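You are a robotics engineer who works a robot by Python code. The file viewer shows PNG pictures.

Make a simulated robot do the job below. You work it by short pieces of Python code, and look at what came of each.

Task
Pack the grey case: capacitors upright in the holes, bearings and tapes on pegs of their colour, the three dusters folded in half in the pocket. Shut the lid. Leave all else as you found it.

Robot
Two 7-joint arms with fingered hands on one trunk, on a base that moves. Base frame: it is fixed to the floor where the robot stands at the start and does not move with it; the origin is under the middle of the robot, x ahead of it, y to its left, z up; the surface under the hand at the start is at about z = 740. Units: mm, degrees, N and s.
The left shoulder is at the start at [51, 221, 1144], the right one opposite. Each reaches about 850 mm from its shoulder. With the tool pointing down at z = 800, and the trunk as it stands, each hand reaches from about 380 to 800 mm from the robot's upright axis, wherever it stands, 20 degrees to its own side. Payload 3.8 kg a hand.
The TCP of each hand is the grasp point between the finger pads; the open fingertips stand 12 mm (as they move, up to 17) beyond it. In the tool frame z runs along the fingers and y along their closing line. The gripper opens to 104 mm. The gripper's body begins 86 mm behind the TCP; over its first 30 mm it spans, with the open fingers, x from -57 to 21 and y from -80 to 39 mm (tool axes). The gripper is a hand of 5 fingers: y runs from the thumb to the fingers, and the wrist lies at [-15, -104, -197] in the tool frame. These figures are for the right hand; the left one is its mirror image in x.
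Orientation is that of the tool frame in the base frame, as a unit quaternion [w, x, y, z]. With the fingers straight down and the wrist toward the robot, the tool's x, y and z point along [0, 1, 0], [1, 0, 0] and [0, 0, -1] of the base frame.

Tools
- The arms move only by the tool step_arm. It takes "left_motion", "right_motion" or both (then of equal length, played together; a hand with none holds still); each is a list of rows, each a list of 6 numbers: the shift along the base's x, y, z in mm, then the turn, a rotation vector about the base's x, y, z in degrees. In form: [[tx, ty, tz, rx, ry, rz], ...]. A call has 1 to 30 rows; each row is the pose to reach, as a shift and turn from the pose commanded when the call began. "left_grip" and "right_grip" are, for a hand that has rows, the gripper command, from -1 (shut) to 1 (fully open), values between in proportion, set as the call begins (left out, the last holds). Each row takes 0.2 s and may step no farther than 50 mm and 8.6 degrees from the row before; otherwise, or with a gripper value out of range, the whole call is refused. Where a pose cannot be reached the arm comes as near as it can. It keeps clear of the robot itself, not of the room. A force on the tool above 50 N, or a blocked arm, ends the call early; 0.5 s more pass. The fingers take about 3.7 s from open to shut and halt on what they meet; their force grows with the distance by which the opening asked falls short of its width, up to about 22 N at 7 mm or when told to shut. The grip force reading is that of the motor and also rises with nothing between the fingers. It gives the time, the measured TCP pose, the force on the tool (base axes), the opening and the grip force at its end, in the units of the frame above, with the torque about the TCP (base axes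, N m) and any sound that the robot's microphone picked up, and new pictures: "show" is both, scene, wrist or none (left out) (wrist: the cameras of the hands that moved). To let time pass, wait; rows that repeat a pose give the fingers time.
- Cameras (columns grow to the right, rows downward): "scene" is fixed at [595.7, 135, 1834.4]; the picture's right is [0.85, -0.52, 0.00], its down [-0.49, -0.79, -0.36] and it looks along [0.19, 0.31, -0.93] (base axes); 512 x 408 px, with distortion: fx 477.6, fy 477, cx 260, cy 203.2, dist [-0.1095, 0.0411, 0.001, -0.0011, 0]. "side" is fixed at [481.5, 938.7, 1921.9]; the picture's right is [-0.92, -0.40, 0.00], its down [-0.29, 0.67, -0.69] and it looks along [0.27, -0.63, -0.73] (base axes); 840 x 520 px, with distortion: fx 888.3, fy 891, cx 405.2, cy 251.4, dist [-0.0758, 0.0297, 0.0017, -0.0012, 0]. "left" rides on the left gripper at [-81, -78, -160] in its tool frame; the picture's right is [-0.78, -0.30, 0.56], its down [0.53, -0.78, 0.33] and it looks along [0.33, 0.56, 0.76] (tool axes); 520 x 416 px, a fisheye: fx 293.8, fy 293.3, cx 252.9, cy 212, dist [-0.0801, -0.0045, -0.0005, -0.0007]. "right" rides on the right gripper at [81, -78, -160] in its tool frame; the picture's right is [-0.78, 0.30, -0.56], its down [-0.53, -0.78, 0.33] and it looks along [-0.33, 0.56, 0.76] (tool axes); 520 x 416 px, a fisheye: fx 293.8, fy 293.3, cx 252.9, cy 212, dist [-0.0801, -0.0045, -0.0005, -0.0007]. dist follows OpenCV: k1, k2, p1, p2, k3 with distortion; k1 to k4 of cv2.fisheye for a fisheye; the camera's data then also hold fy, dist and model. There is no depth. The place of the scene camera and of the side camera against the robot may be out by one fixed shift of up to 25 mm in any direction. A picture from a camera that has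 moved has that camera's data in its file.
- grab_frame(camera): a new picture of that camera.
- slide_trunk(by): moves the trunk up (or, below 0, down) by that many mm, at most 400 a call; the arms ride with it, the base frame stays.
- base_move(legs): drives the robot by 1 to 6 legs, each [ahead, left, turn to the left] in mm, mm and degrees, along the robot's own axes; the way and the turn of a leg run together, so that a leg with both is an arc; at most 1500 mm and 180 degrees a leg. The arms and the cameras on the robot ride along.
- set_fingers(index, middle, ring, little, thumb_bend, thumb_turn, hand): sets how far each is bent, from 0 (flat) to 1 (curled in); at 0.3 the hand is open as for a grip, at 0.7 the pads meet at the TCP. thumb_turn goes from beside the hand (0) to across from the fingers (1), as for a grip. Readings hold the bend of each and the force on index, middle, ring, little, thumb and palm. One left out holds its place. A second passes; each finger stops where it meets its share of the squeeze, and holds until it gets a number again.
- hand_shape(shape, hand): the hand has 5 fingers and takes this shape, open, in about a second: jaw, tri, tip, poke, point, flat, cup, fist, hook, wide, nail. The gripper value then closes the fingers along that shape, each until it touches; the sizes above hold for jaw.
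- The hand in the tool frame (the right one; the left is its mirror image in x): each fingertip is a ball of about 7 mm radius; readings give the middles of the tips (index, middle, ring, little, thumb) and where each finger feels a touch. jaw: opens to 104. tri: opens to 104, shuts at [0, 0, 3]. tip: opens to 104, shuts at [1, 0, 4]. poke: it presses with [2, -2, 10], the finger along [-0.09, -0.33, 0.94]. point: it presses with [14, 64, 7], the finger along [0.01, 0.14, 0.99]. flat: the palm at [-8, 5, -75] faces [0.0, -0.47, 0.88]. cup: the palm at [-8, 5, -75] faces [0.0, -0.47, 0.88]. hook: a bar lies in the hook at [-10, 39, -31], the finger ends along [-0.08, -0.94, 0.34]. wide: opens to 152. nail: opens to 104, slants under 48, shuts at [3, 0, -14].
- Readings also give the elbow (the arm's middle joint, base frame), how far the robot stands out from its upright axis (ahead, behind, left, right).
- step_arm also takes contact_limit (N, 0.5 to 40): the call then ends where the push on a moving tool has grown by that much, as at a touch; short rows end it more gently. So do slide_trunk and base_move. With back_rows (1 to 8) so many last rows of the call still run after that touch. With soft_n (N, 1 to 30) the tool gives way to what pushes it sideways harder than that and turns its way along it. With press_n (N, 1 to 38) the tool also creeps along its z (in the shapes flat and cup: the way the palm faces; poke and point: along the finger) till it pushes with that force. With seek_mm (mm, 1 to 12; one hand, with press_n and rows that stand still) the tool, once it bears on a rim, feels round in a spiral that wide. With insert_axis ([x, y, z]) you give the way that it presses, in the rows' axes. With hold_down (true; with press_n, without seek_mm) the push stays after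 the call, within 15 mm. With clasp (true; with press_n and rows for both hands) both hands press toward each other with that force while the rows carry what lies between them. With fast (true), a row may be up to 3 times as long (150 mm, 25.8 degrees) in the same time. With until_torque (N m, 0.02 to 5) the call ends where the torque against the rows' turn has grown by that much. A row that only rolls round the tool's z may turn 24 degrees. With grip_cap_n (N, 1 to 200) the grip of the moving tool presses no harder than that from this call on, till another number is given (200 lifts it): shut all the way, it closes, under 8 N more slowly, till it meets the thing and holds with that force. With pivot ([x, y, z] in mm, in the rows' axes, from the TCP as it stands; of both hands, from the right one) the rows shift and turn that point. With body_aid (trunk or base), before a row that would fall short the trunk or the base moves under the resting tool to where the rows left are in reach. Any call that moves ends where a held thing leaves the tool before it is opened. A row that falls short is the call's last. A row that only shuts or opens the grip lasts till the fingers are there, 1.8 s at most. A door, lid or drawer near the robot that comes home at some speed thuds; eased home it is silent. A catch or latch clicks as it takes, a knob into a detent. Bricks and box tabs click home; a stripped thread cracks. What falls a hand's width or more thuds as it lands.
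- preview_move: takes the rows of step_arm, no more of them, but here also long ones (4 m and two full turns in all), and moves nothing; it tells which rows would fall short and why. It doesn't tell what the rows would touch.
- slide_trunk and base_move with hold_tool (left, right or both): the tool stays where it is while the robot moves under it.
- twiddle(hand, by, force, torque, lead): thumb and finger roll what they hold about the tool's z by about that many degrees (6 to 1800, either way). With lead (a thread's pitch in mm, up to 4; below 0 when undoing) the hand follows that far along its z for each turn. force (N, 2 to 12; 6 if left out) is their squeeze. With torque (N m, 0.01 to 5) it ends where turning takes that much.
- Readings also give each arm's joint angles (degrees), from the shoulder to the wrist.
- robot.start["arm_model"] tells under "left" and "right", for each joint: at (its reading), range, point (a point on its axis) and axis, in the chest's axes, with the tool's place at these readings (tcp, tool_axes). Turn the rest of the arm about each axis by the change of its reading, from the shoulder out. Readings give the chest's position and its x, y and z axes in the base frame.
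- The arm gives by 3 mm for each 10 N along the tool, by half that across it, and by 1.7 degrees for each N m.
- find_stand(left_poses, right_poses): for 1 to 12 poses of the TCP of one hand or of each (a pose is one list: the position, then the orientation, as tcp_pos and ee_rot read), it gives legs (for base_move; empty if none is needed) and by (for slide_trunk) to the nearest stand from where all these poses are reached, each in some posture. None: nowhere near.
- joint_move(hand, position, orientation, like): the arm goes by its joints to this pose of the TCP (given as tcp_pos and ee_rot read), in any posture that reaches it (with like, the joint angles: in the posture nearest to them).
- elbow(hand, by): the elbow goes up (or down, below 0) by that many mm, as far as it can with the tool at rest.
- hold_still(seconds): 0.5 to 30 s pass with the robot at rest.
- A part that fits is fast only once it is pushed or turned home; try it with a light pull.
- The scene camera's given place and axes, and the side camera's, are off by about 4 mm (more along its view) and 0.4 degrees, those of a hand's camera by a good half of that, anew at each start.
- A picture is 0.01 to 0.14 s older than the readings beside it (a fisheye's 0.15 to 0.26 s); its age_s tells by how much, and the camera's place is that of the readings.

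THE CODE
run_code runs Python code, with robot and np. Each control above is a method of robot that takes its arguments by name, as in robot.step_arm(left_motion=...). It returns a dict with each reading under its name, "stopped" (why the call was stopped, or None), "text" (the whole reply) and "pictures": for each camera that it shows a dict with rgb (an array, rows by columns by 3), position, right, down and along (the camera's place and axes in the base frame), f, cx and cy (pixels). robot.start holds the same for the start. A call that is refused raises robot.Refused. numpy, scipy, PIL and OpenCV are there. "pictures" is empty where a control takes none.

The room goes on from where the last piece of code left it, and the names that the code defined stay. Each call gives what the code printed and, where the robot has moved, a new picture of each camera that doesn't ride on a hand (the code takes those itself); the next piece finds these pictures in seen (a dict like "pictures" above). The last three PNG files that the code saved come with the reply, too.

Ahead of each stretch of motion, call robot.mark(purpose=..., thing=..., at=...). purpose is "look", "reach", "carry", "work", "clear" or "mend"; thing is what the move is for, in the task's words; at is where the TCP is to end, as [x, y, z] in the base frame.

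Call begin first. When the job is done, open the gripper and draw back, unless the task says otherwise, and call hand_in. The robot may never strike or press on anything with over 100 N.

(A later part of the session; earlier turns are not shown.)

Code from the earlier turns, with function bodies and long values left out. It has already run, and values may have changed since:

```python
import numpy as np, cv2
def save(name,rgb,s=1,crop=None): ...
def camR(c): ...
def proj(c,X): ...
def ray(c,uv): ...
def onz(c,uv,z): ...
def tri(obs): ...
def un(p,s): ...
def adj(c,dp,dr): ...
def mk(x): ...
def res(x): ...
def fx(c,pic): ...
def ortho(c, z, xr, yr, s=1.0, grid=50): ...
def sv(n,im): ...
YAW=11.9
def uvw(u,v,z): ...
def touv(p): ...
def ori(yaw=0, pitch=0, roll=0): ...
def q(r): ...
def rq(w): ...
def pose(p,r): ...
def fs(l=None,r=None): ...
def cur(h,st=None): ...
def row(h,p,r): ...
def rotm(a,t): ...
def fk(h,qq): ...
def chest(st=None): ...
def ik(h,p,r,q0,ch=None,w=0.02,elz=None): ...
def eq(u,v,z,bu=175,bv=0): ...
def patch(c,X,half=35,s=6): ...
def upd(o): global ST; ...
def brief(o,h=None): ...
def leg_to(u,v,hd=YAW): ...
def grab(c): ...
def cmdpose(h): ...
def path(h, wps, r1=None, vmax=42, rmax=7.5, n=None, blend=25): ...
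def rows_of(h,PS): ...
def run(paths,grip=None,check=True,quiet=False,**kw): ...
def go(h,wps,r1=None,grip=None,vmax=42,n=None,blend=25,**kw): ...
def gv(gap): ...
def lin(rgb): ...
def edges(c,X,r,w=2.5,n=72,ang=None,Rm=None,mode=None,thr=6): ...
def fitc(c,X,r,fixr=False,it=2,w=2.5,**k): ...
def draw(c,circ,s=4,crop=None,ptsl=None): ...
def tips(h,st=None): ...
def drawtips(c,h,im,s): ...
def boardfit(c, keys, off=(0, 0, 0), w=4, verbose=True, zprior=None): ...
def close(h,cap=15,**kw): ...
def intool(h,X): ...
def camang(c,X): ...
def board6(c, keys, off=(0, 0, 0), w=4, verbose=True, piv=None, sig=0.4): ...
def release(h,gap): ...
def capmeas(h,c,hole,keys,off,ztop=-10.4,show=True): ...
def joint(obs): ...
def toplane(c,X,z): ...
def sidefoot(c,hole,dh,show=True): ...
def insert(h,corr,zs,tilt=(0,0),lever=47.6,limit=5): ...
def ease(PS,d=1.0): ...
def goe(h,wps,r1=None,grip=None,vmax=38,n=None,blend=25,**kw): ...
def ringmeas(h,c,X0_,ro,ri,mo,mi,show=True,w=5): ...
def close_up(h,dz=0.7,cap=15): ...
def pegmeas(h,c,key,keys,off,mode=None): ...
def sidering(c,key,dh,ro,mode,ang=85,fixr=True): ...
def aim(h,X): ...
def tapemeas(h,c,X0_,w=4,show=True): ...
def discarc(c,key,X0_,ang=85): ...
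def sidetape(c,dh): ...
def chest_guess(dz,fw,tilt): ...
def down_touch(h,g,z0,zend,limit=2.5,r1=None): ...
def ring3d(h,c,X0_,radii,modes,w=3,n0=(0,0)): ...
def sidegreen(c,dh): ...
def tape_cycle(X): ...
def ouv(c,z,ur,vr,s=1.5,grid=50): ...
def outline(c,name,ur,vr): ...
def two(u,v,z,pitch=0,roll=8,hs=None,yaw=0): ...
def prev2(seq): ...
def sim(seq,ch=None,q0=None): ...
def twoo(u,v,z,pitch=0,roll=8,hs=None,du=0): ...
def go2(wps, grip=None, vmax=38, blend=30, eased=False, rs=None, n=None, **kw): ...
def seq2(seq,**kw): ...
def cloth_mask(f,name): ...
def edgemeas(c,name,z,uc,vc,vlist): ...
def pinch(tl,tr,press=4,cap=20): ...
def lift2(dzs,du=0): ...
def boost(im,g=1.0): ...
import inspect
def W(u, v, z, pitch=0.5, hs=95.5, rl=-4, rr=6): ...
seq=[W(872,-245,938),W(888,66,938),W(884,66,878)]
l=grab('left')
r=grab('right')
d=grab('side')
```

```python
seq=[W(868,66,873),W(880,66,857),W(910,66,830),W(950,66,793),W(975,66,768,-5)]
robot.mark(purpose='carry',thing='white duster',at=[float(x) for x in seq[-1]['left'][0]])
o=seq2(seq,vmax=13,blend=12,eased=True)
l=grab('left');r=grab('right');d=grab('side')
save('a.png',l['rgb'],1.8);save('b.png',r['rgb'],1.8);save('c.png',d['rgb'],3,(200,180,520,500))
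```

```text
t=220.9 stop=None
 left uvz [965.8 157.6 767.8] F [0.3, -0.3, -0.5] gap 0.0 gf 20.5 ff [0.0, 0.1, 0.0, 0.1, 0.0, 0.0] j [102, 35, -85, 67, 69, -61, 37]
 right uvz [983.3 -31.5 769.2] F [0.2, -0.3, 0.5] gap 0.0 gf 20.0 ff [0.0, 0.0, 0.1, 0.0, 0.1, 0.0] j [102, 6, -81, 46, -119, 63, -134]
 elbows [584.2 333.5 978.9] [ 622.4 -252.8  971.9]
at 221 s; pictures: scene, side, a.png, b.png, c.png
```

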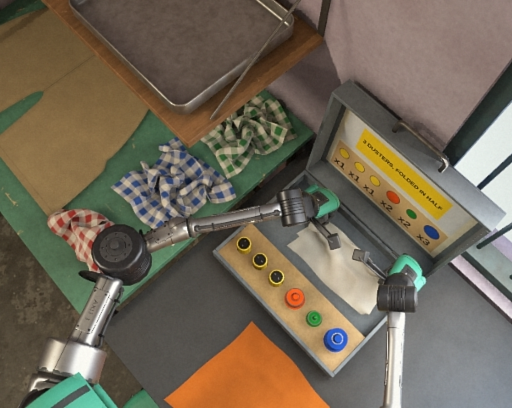

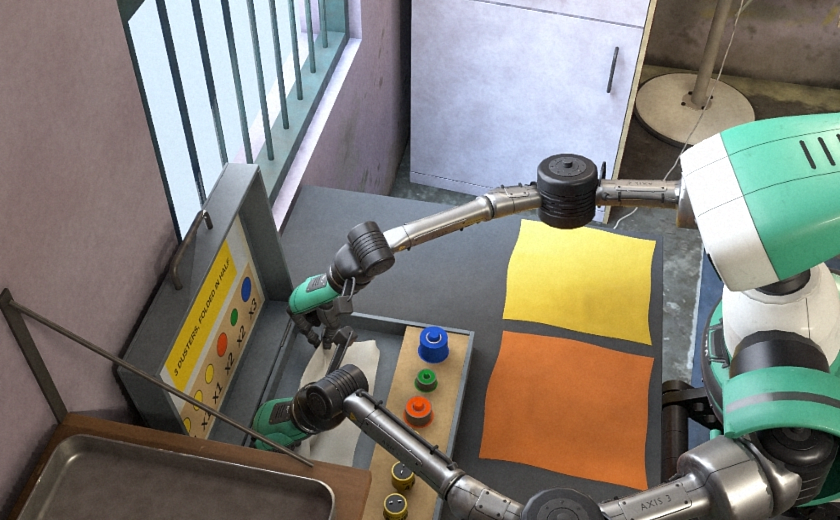

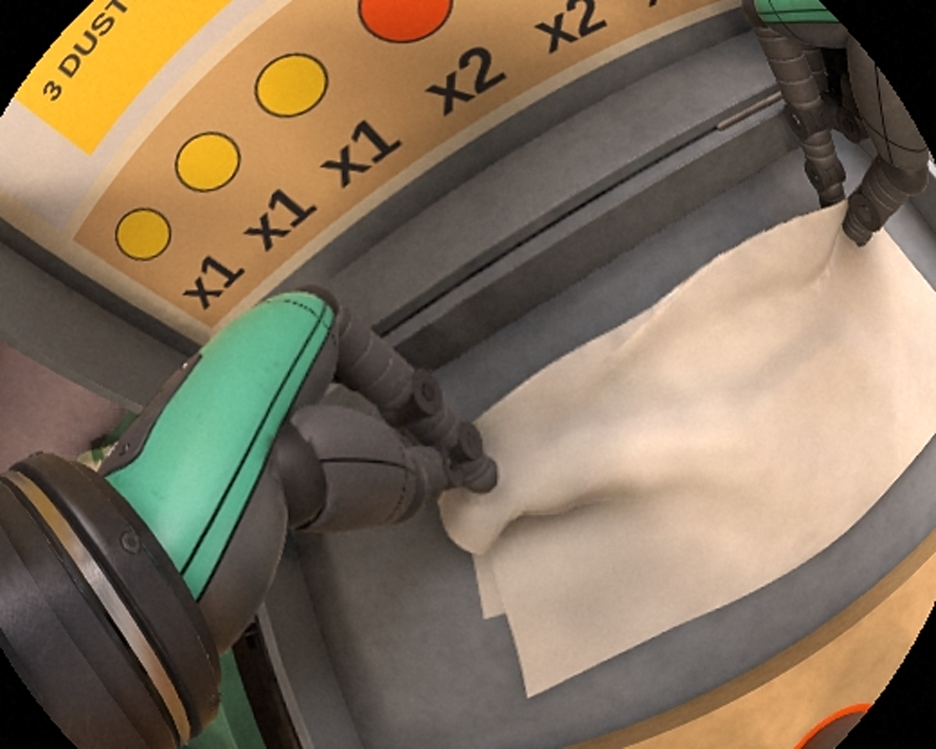

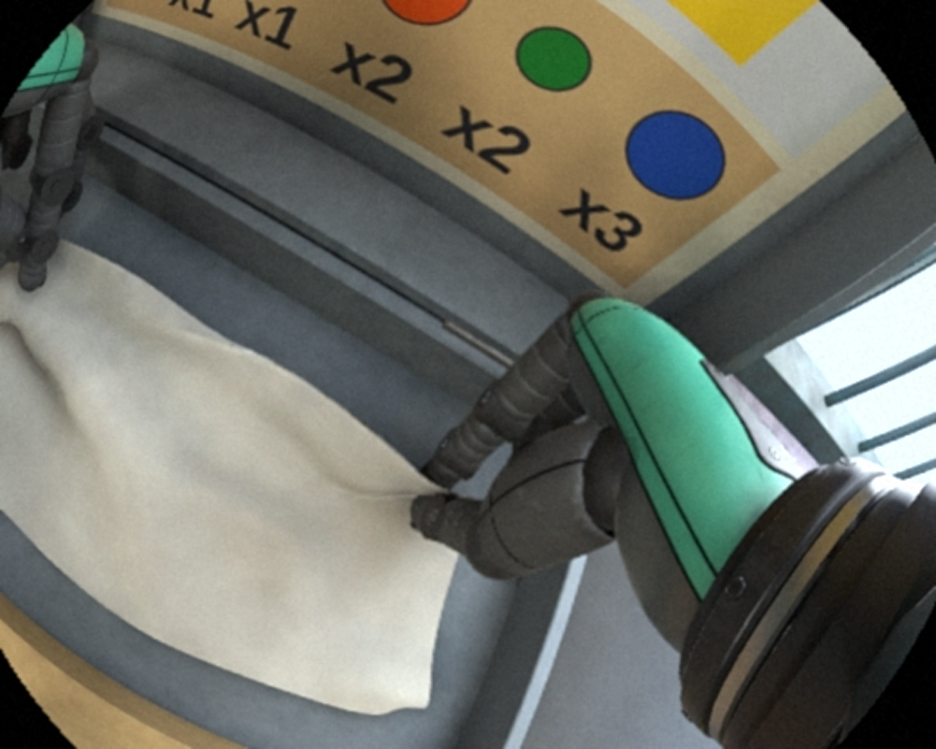

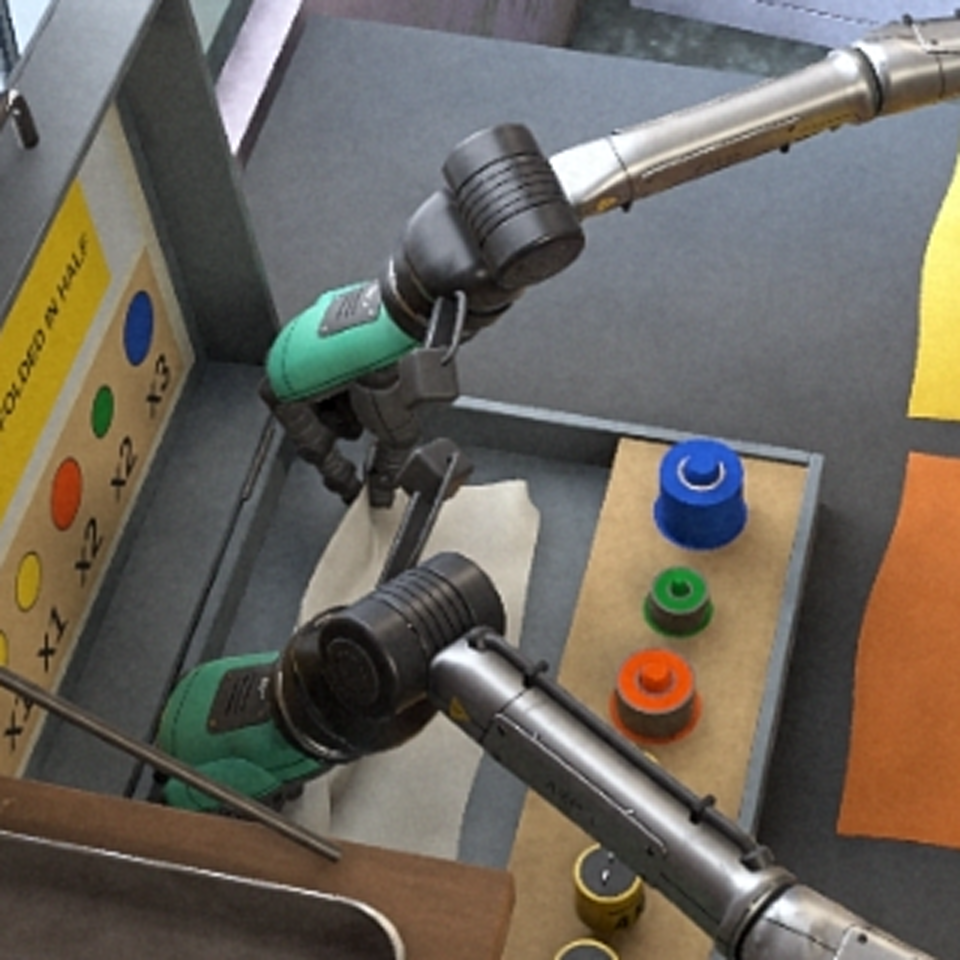

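```python
a,_,_=ouv(l,745,(830,1040),(-100,270),2.5);b,_,_=ouv(r,748,(830,1040),(-100,270),2.5)
sv('a.png',np.vstack([a,b]))
for p in [(528,697),(484,617),(475,555)]: print(touv(np.ravel(onz(l,np.array(p)/1.8,745.5))))
s=grab('scene');save('b.png',s['rgb'],5,(260,190,430,340))
```

```text
[877.2 176.7 745.5]
[916.6 181.  745.5]
[942.3 174.4 745.5]
at 221 s; pictures: a.png, b.png
```

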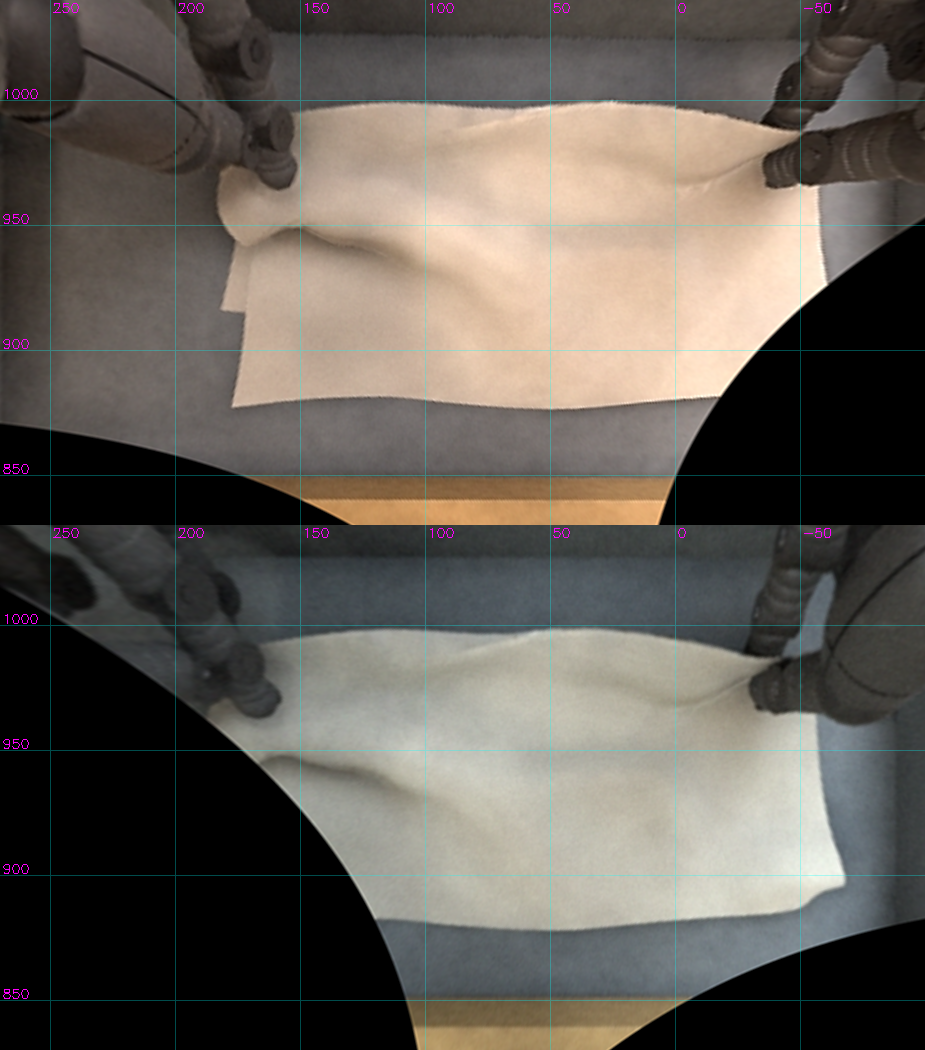

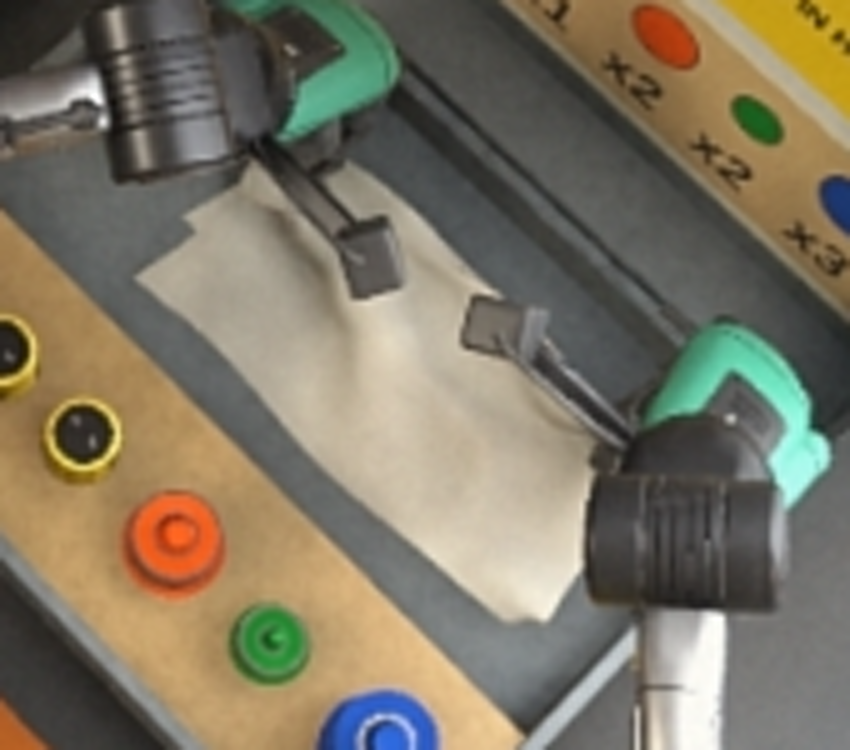

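```python
rs=[grab('right') for i in range(4)]
m=np.mean([x['rgb'].astype(float) for x in rs],0)
def stretch(a):
    lo,hi=np.percentile(a,[2,99.5]);return np.clip((a-lo)/(hi-lo)*255,0,255).astype(np.uint8)
save('a.png',stretch(m[240:416,120:300]),5)
ds=np.mean([grab('side')['rgb'].astype(float) for i in range(4)],0)
save('b.png',stretch(ds[320:400,300:400]),9)
ss=np.mean([grab('scene')['rgb'].astype(float) for i in range(4)],0)
save('c.png',stretch(ss[250:330,320:400]),10)
```

```text
at 221 s; pictures: a.png, b.png, c.png
```

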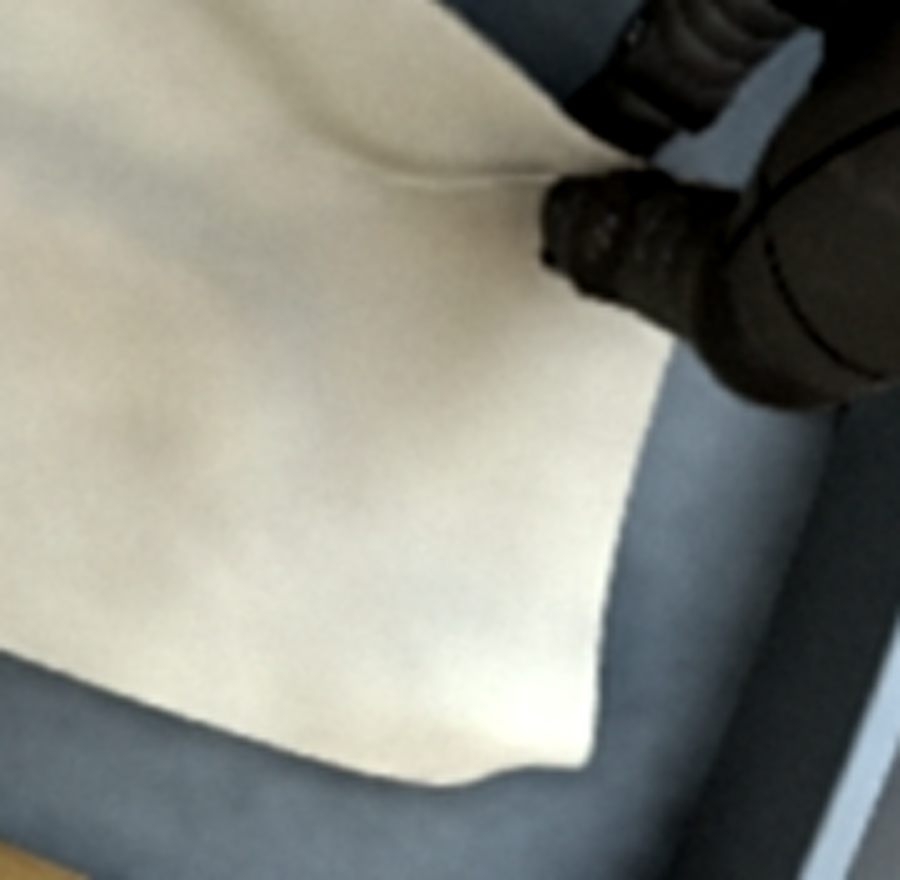

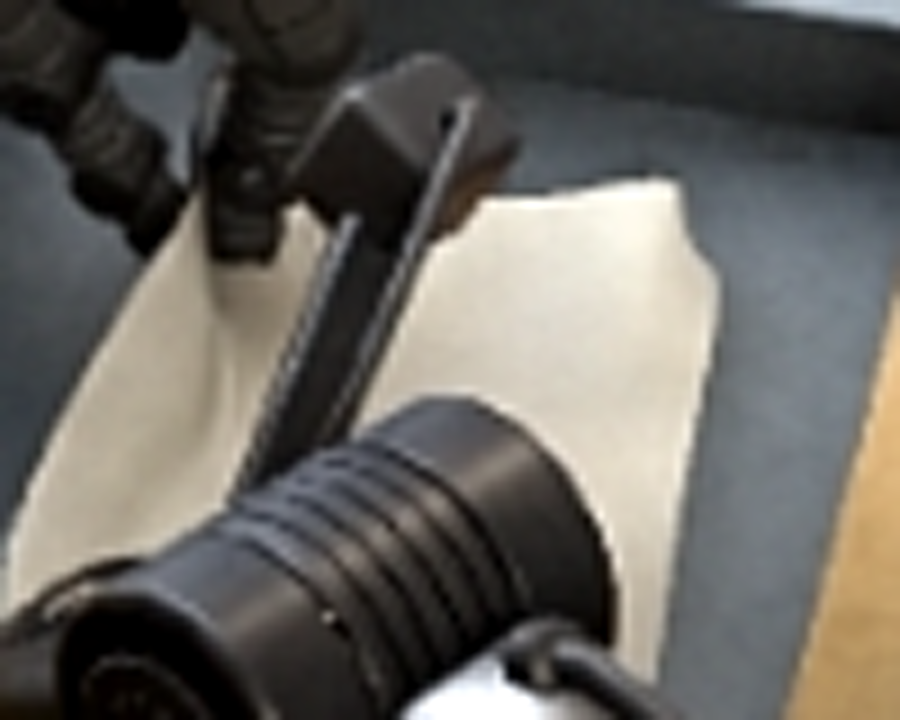

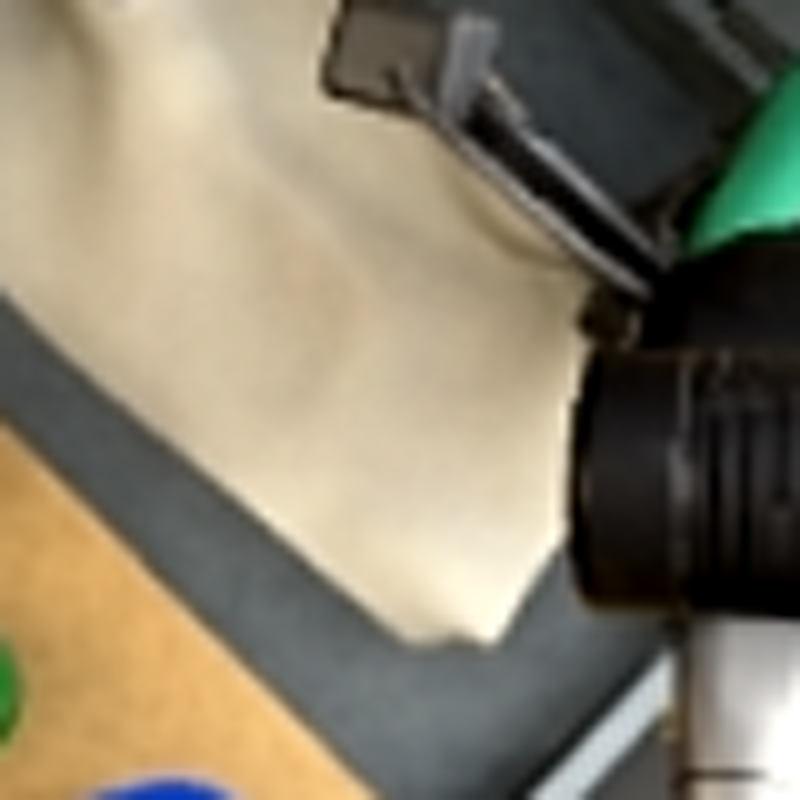

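```python
seq=[W(935,66,830),W(890,62,910),W(860,60,966),W(745,58,966),W(745,58,935)]
seqB=[W(750,58,916),W(790,58,904),W(835,58,858),W(885,58,816),W(930,58,792),W(989,58,769,-3)]
prev2(seq+seqB);sim([seq[-1],seqB[-1]])
robot.mark(purpose='mend',thing='white duster',at=[float(x) for x in seq[-1]['left'][0]])
o=seq2(seq,vmax=26,blend=30,eased=True)
l=grab('left');r=grab('right');d=grab('side')
save('a.png',l['rgb'],1.8);save('b.png',r['rgb'],1.8);save('c.png',d['rgb'],3,(280,180,600,500))
```

```text
['every row is in reach']
left [735.  149.5 935. ] [116  67 -74 129  76 -85  62] 0.0 elbow [ 466.9  447.  1030.1]
left [979.  149.5 769. ] [102  33 -84  65  67 -59  37] 0.0 elbow [589.5 323.6 974.7]
right [753.  -39.5 938. ] [ 113   32  -72  115 -115   96 -100] 0.0 elbow [ 592.8 -383.8 1030.5]
right [997.  -39.5 772. ] [ 101    5  -79   42 -120   61 -137] 0.0 elbow [ 622.6 -248.   971.3]
t=224.5 stop=None
 left uvz [735.8 149.7 934.5] F [0.3, -0.1, -0.3] gap 0.0 gf 19.6 ff [0.0, 0.0, 0.0, 0.0, 0.0, 0.0] j [117, 67, -74, 128, 76, -85, 62]
 right uvz [753.3 -39.5 936.9] F [0.3, -0.3, -0.1] gap 0.0 gf 20.0 ff [0.0, 0.1, 0.0, 0.1, 0.0, 0.1] j [113, 32, -72, 115, -115, 95, -100]
 elbows [ 466.   446.5 1031.1] [ 592.5 -384.6 1032. ]
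at 226 s; pictures: scene, side, a.png, b.png, c.png
```

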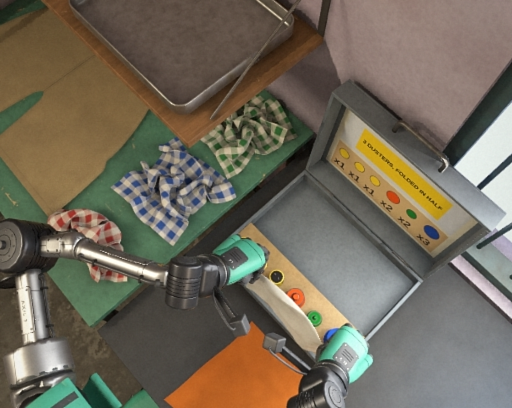

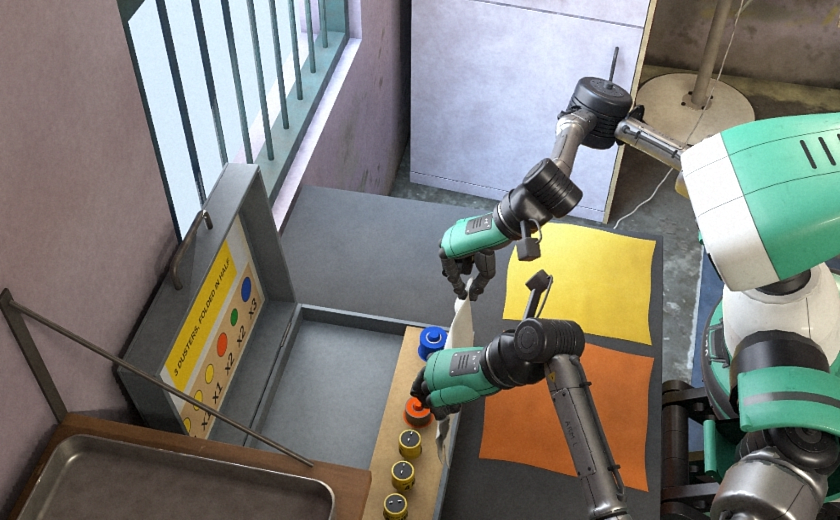

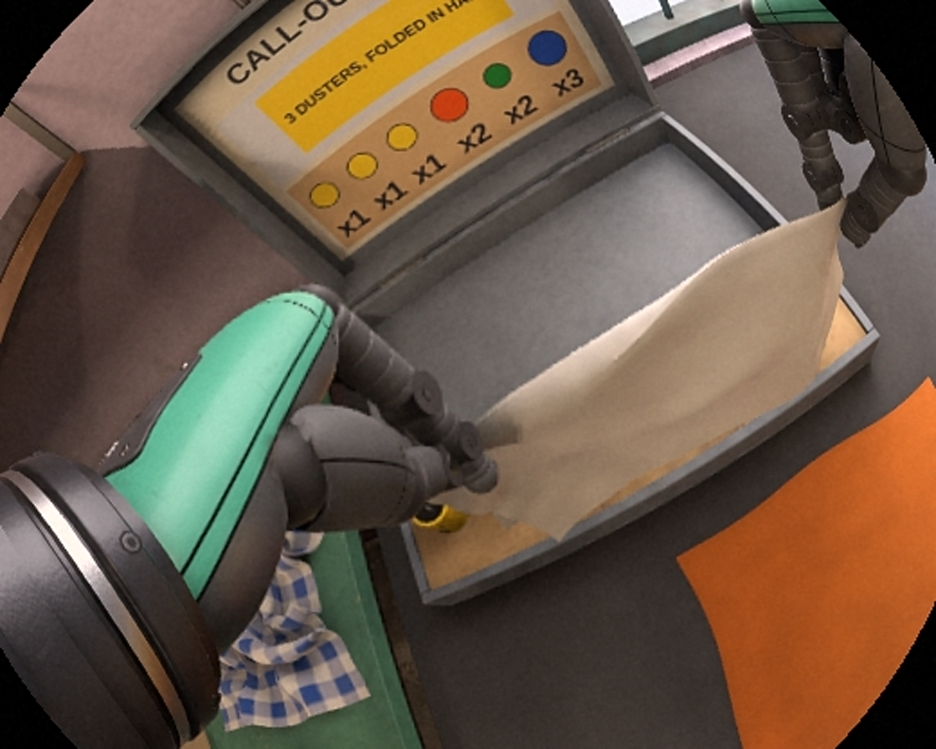

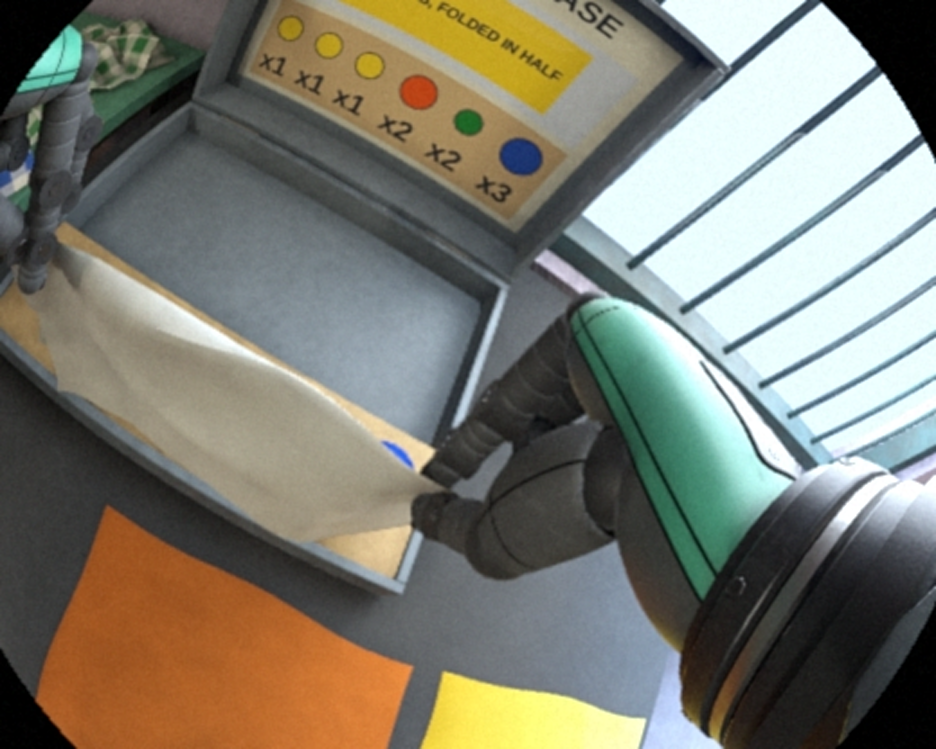

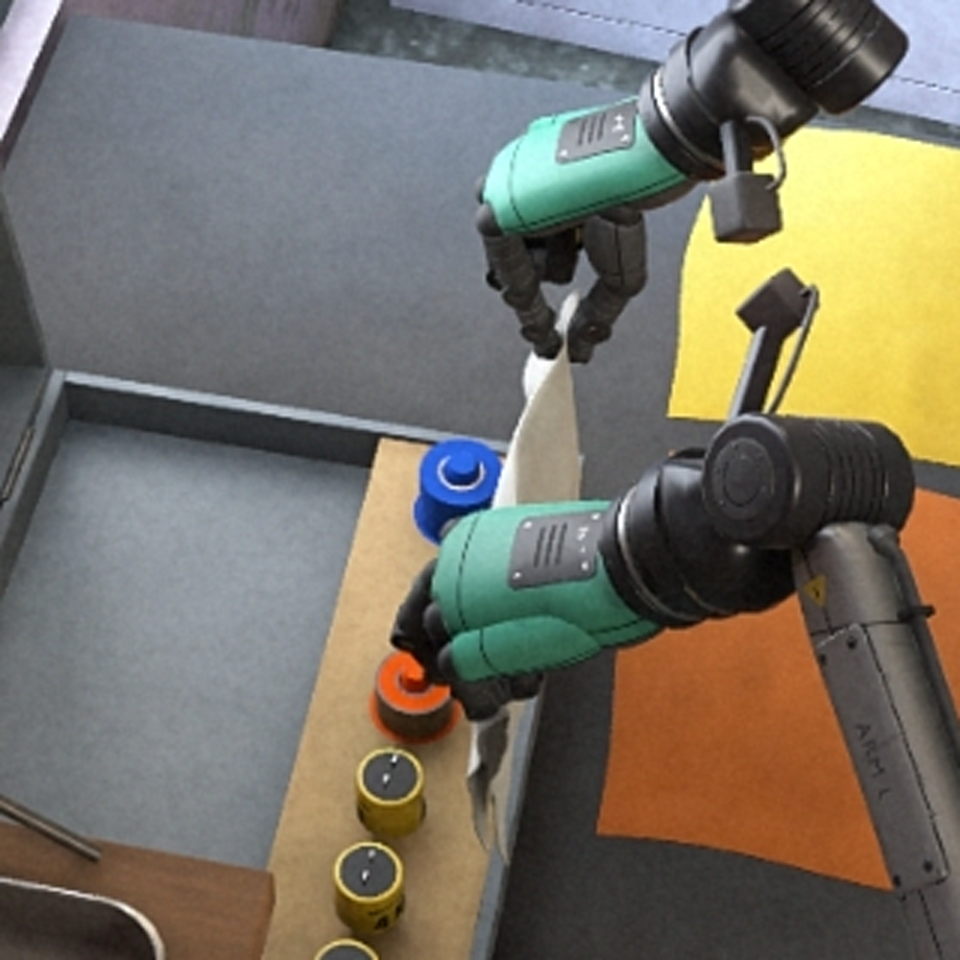

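```python
seqB=[W(748,58,912),W(792,58,900),W(835,58,858),W(885,58,816),W(930,58,792),W(987,58,769,-3)]
robot.mark(purpose='carry',thing='white duster',at=[float(x) for x in seqB[-1]['left'][0]])
o=seq2(seqB,vmax=18,blend=18,eased=True,grip=None)
l=grab('left');r=grab('right');d=grab('side')
save('a.png',l['rgb'],1.8);save('b.png',r['rgb'],1.8)
a,_,_=ouv(l,745,(830,1040),(-100,270),2.5);b,_,_=ouv(r,748,(830,1040),(-100,270),2.5)
sv('c.png',np.vstack([a,b]))
```

```text
t=230.1 stop=None
 left uvz [977.5 149.5 768.5] F [0.3, -0.4, -0.4] gap 0.0 gf 19.7 ff [0.1, 0.0, 0.1, 0.1, 0.1, 0.1] j [103, 34, -86, 66, 68, -58, 38]
 right uvz [996.  -39.  770.6] F [0.1, 0.2, 0.4] gap 0.0 gf 19.9 ff [0.1, 0.0, 0.0, 0.0, 0.0, 0.0] j [102, 6, -81, 44, -120, 61, -135]
 elbows [589.  326.4 979.1] [ 623.  -253.8  971. ]
at 230 s; pictures: scene, side, a.png, b.png, c.png
```

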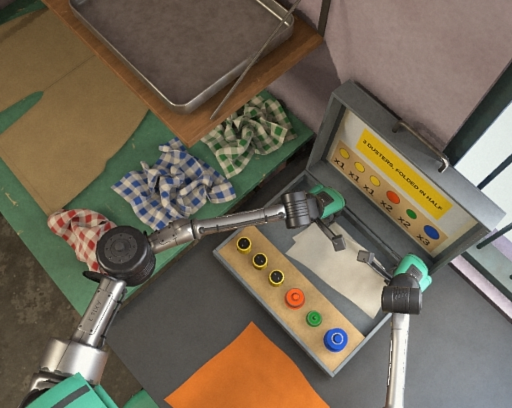

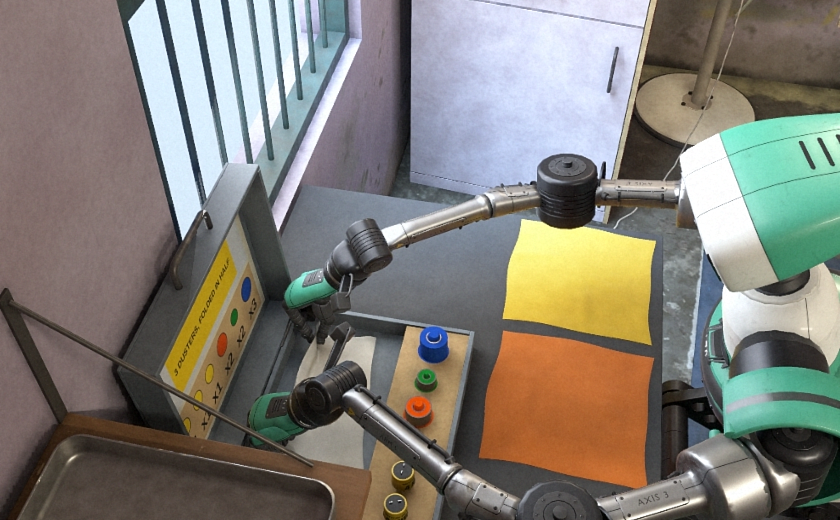

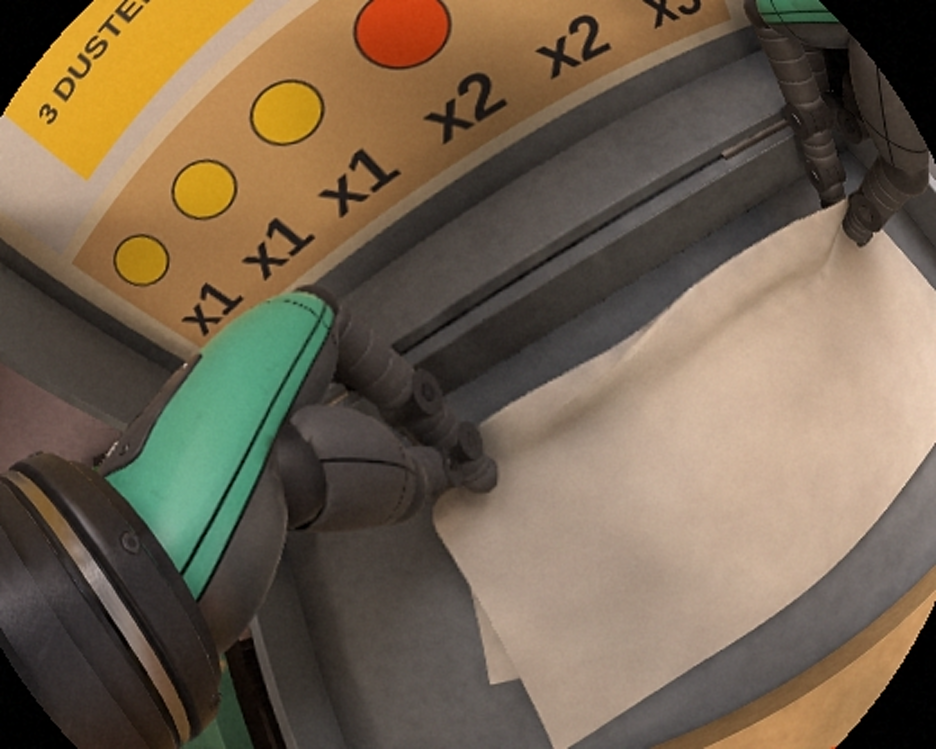

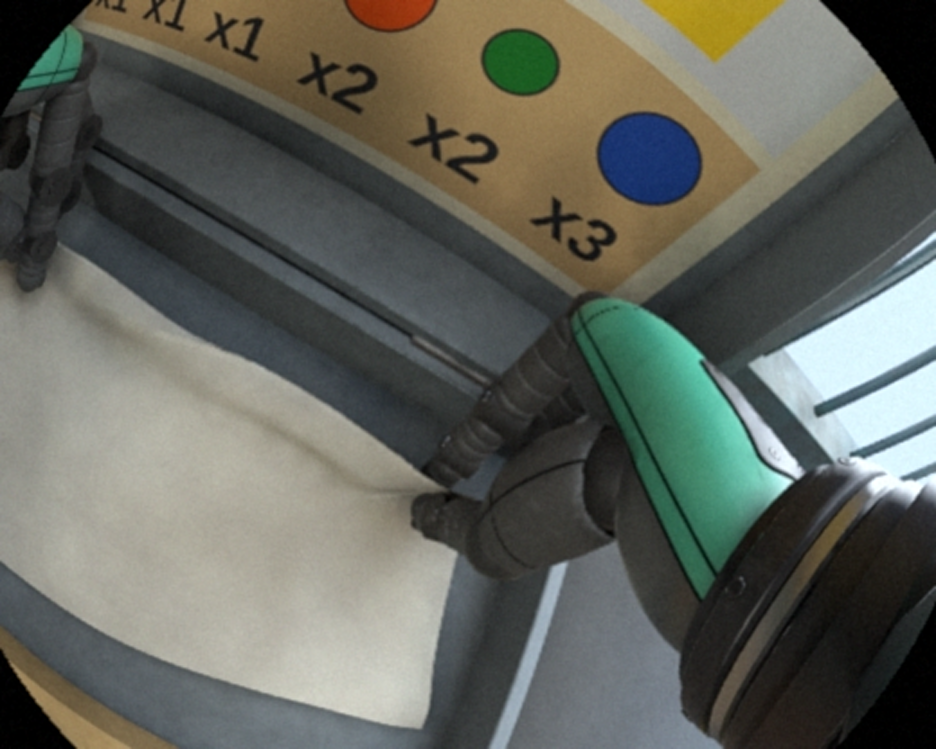

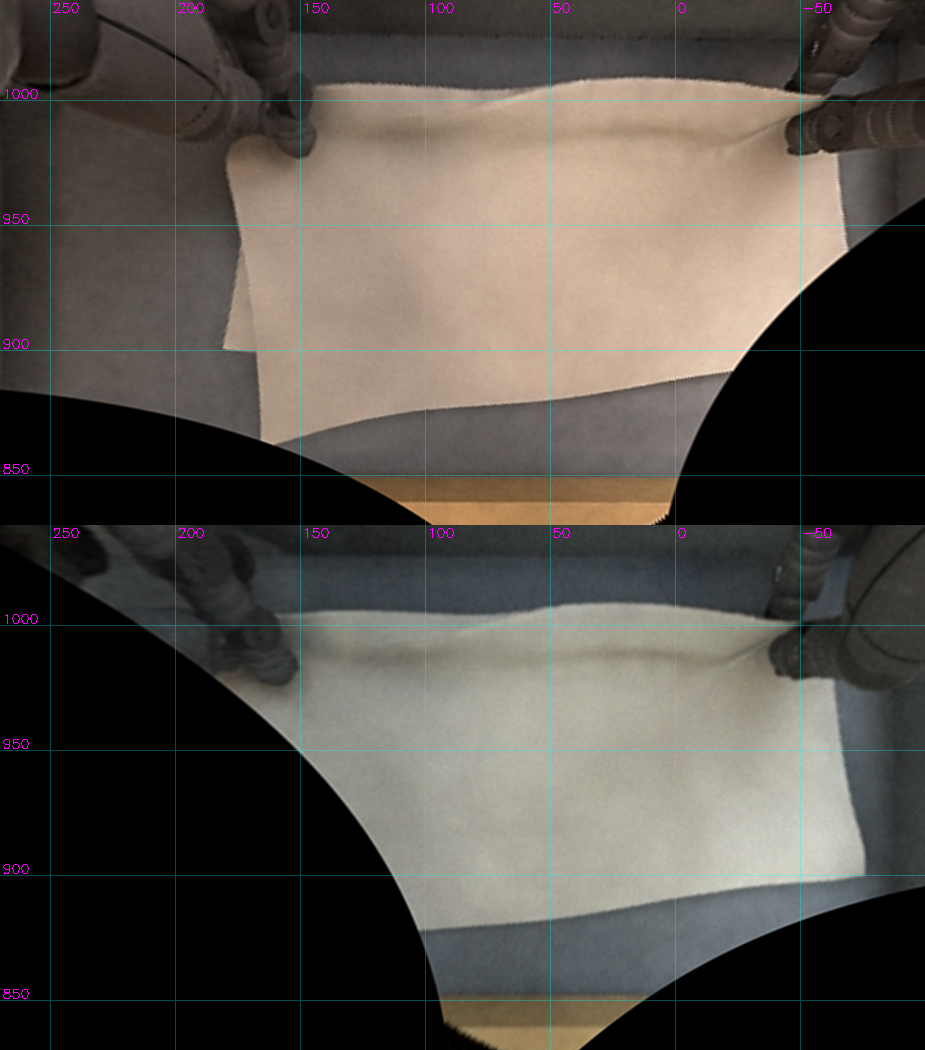

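```python
robot.mark(purpose='clear',thing='white duster',at=[float(x) for x in W(960,70,870)['left'][0]])
o=run({h:[cmdpose(h)] for h in('left','right')},grip=gv(30),check=False)
for h in('left','right'): print(o[h+'_fingertips'])
seq=[W(992,64,785,-3,hs=96),W(990,66,815,0,hs=97),W(965,70,865,0.5,hs=102)]
o=seq2(seq,vmax=20,blend=15,eased=True)
l=grab('left');r=grab('right');d=grab('side')
save('a.png',l['rgb'],1.8);save('b.png',r['rgb'],1.8)
a,_,_=ouv(l,745,(830,1040),(-100,270),2.5);b,_,_=ouv(r,748,(830,1040),(-100,270),2.5)
sv('c.png',np.vstack([a,b]))
```

```text
t=233.1 stop=None
 left uvz [977.6 149.3 768.3] F [0.2, -0.4, -0.4] gap 28.3 gf 0.0 ff [0.1, 0.1, 0.1, 0.0, 0.0, 0.1] j [103, 33, -86, 65, 68, -58, 38]
 right uvz [990.6 -37.4 771.3] F [-16.3, -3.7, 1.6] gap 27.8 gf 0.1 ff [15.4, 0.1, 0.0, 0.1, 0.0, 0.0] j [101, 6, -81, 46, -120, 61, -134]
[[-9.3, 21.6, 3.0], [8.6, 22.3, 4.7], [25.1, -6.4, -55.2], [37.9, -8.5, -61.8], [-0.1, -22.6, 3.9]]
[[0.0, 20.6, 4.2], [-8.9, -4.0, -47.1], [-25.7, -7.3, -55.0], [-36.2, -7.5, -61.6], [-0.5, -22.4, 3.7]]
t=236.3 stop=None
 left uvz [955.5 167.4 864.3] F [0.3, 0.1, -0.4] gap 28.3 gf 0.1 ff [0.0, 0.1, 0.0, 0.0, 0.0, 0.1] j [110, 42, -82, 77, 70, -66, 40]
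 right uvz [973.5 -34.1 866.3] F [0.2, -0.5, 0.3] gap 29.4 gf 0.0 ff [0.0, 0.0, 0.1, 0.0, 0.1, 0.0] j [109, 12, -79, 59, -120, 70, -129]
 elbows [ 567.9  361.7 1012.1] [ 622.7 -284.4 1010.1]
at 236 s; pictures: scene, side, a.png, b.png, c.png
```

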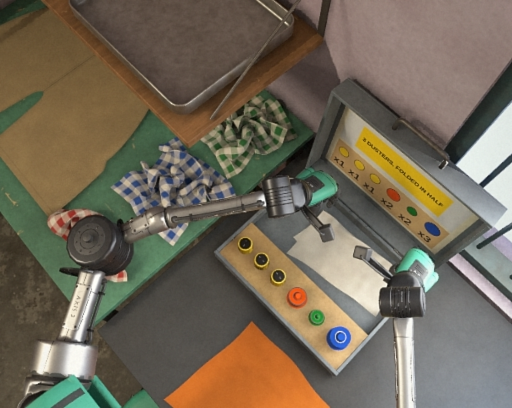

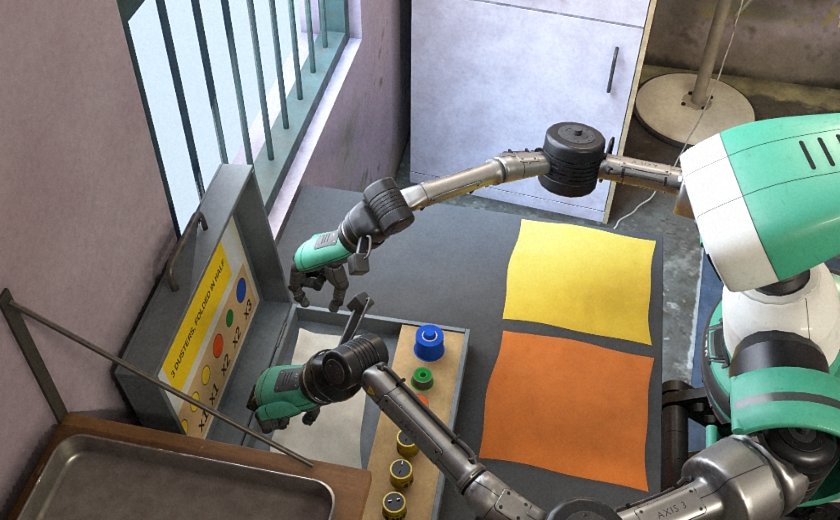

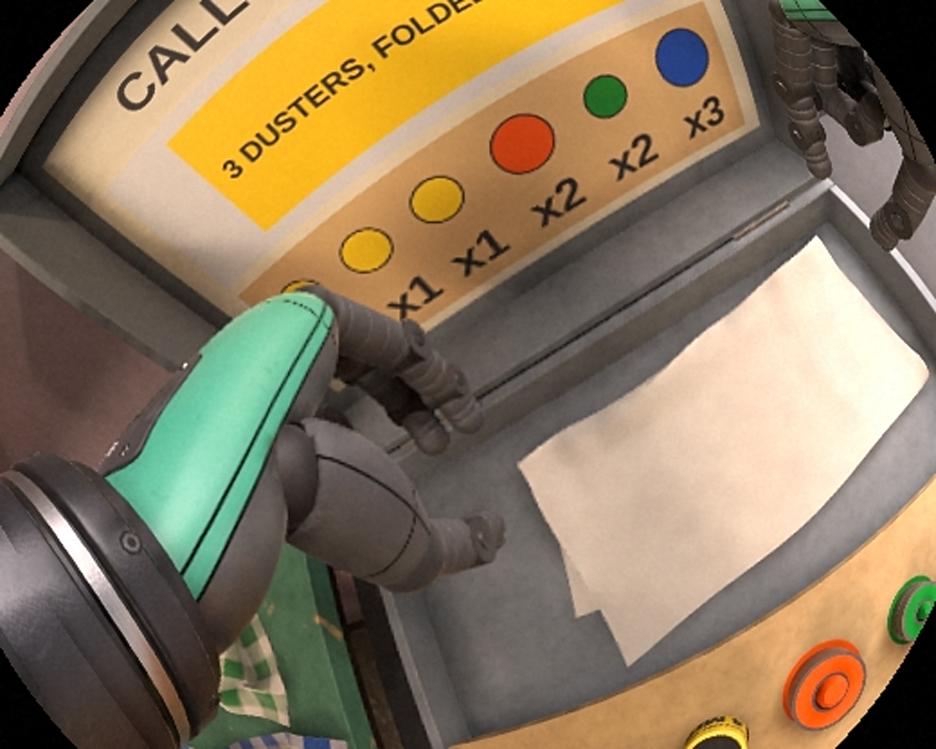

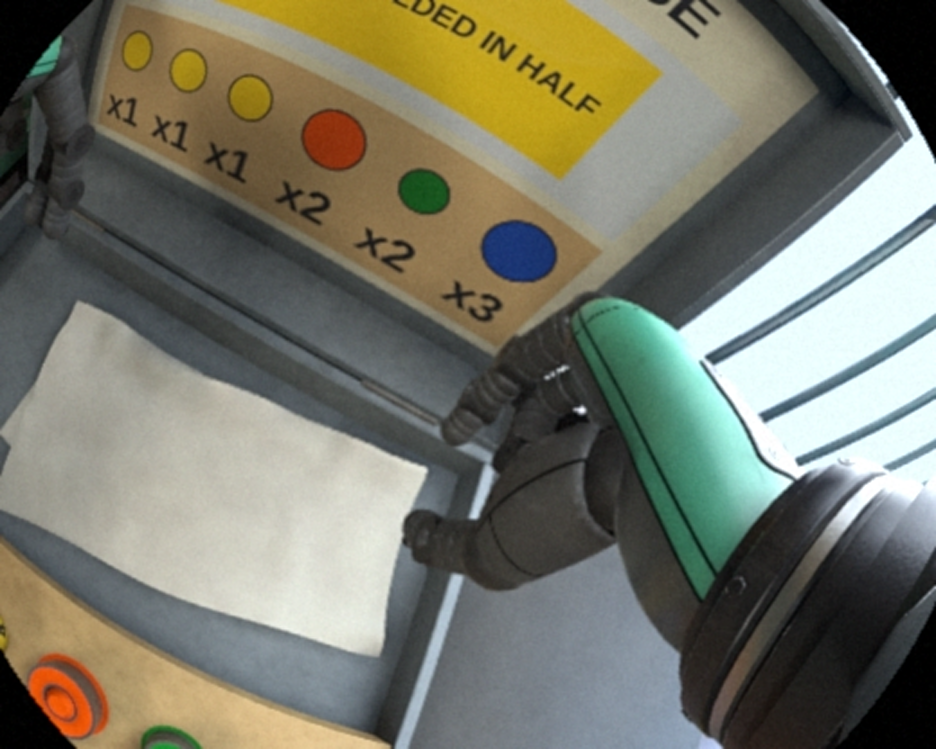

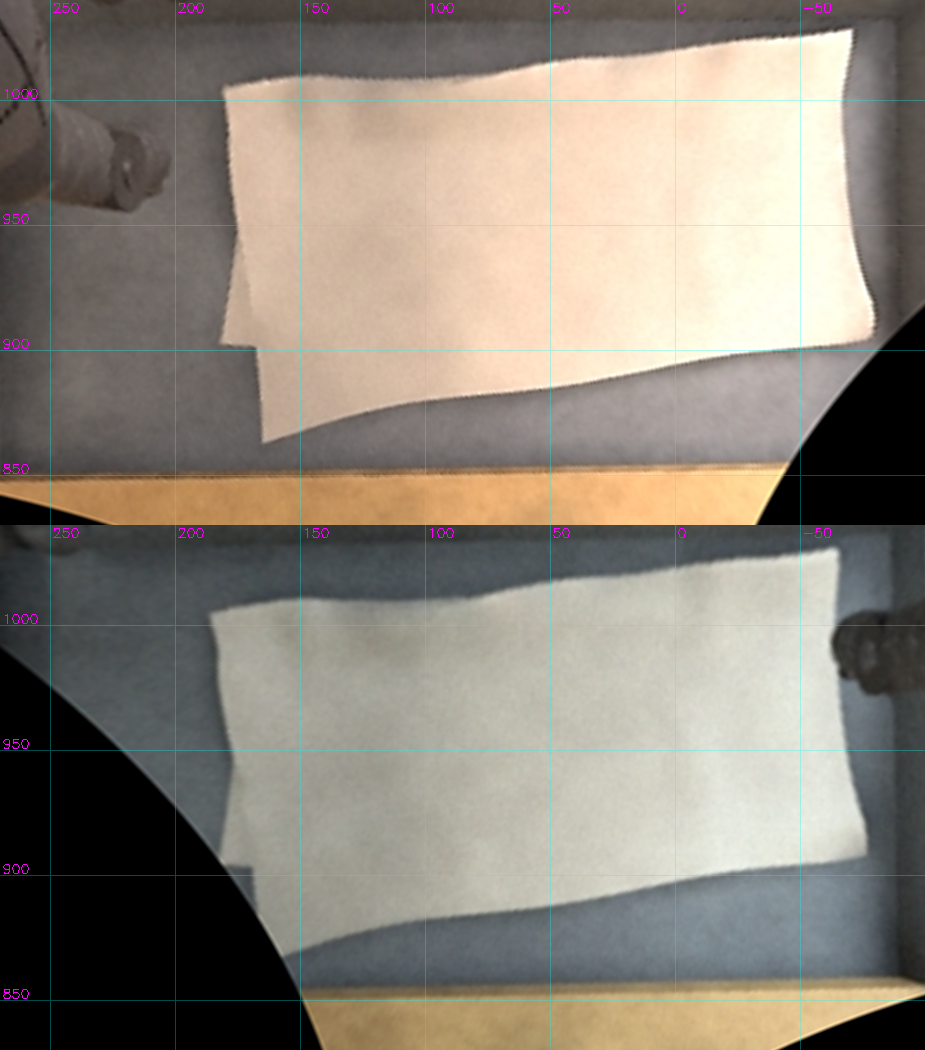

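```python
rp=ori(YAW,-8,-2)
tipoff=rp.apply([-2,-2,10]);print(touv(tipoff))
P0=uvw(871,157,745.5)-tipoff
robot.mark(purpose='mend',thing='white duster',at=[float(x) for x in P0])
o=upd(robot.hand_shape(shape='poke',hand='left'));print(o['left_fingertips'])
o=go2({'left':[P0+uvw(15,0,60),P0+uvw(0,0,25),P0+uvw(0,0,5)],'right':[uvw(930,-70,900),uvw(860,-115,920)]},rs={'left':rp,'right':ori(YAW,0.5,6)},vmax=30,blend=20,eased=True)
l=grab('left');save('a.png',l['rgb'],1.8)
print(o['left_fingertips'],touv(tips('left')[0]))
```

```text
[-3.4 -2.3 -9.5]
[[-2.6, 3.7, 4.1], [9.3, -3.9, -42.0], [24.8, -6.6, -50.0], [36.7, -8.2, -56.6], [-9.4, -0.4, -39.7]]
t=240.0 stop=None
 left uvz [874.7 158.9 758.5] F [0.4, -0.7, -0.4] gap 0.0 gf 0.1 ff [0.0, 0.0, 0.0, 0.0, 0.0, 0.0] j [103, 49, -87, 94, 65, -67, 50]
 right uvz [ 860.6 -114.3  918.7] F [0.3, -0.3, 0.3] gap 29.4 gf 0.0 ff [0.1, 0.0, 0.0, 0.0, 0.0, 0.0] j [111, 38, -74, 99, -116, 83, -119]
 elbows [543.8 389.2 980.1] [ 578.6 -412.2 1018.1]
[[-2.1, -0.5, 2.8], [8.6, -3.4, -47.4], [24.6, -7.5, -54.4], [37.3, -9.4, -61.8], [-6.2, -3.6, -41.0]] [873.8 156.7 755.9]
at 240 s; pictures: scene, side, a.png
```

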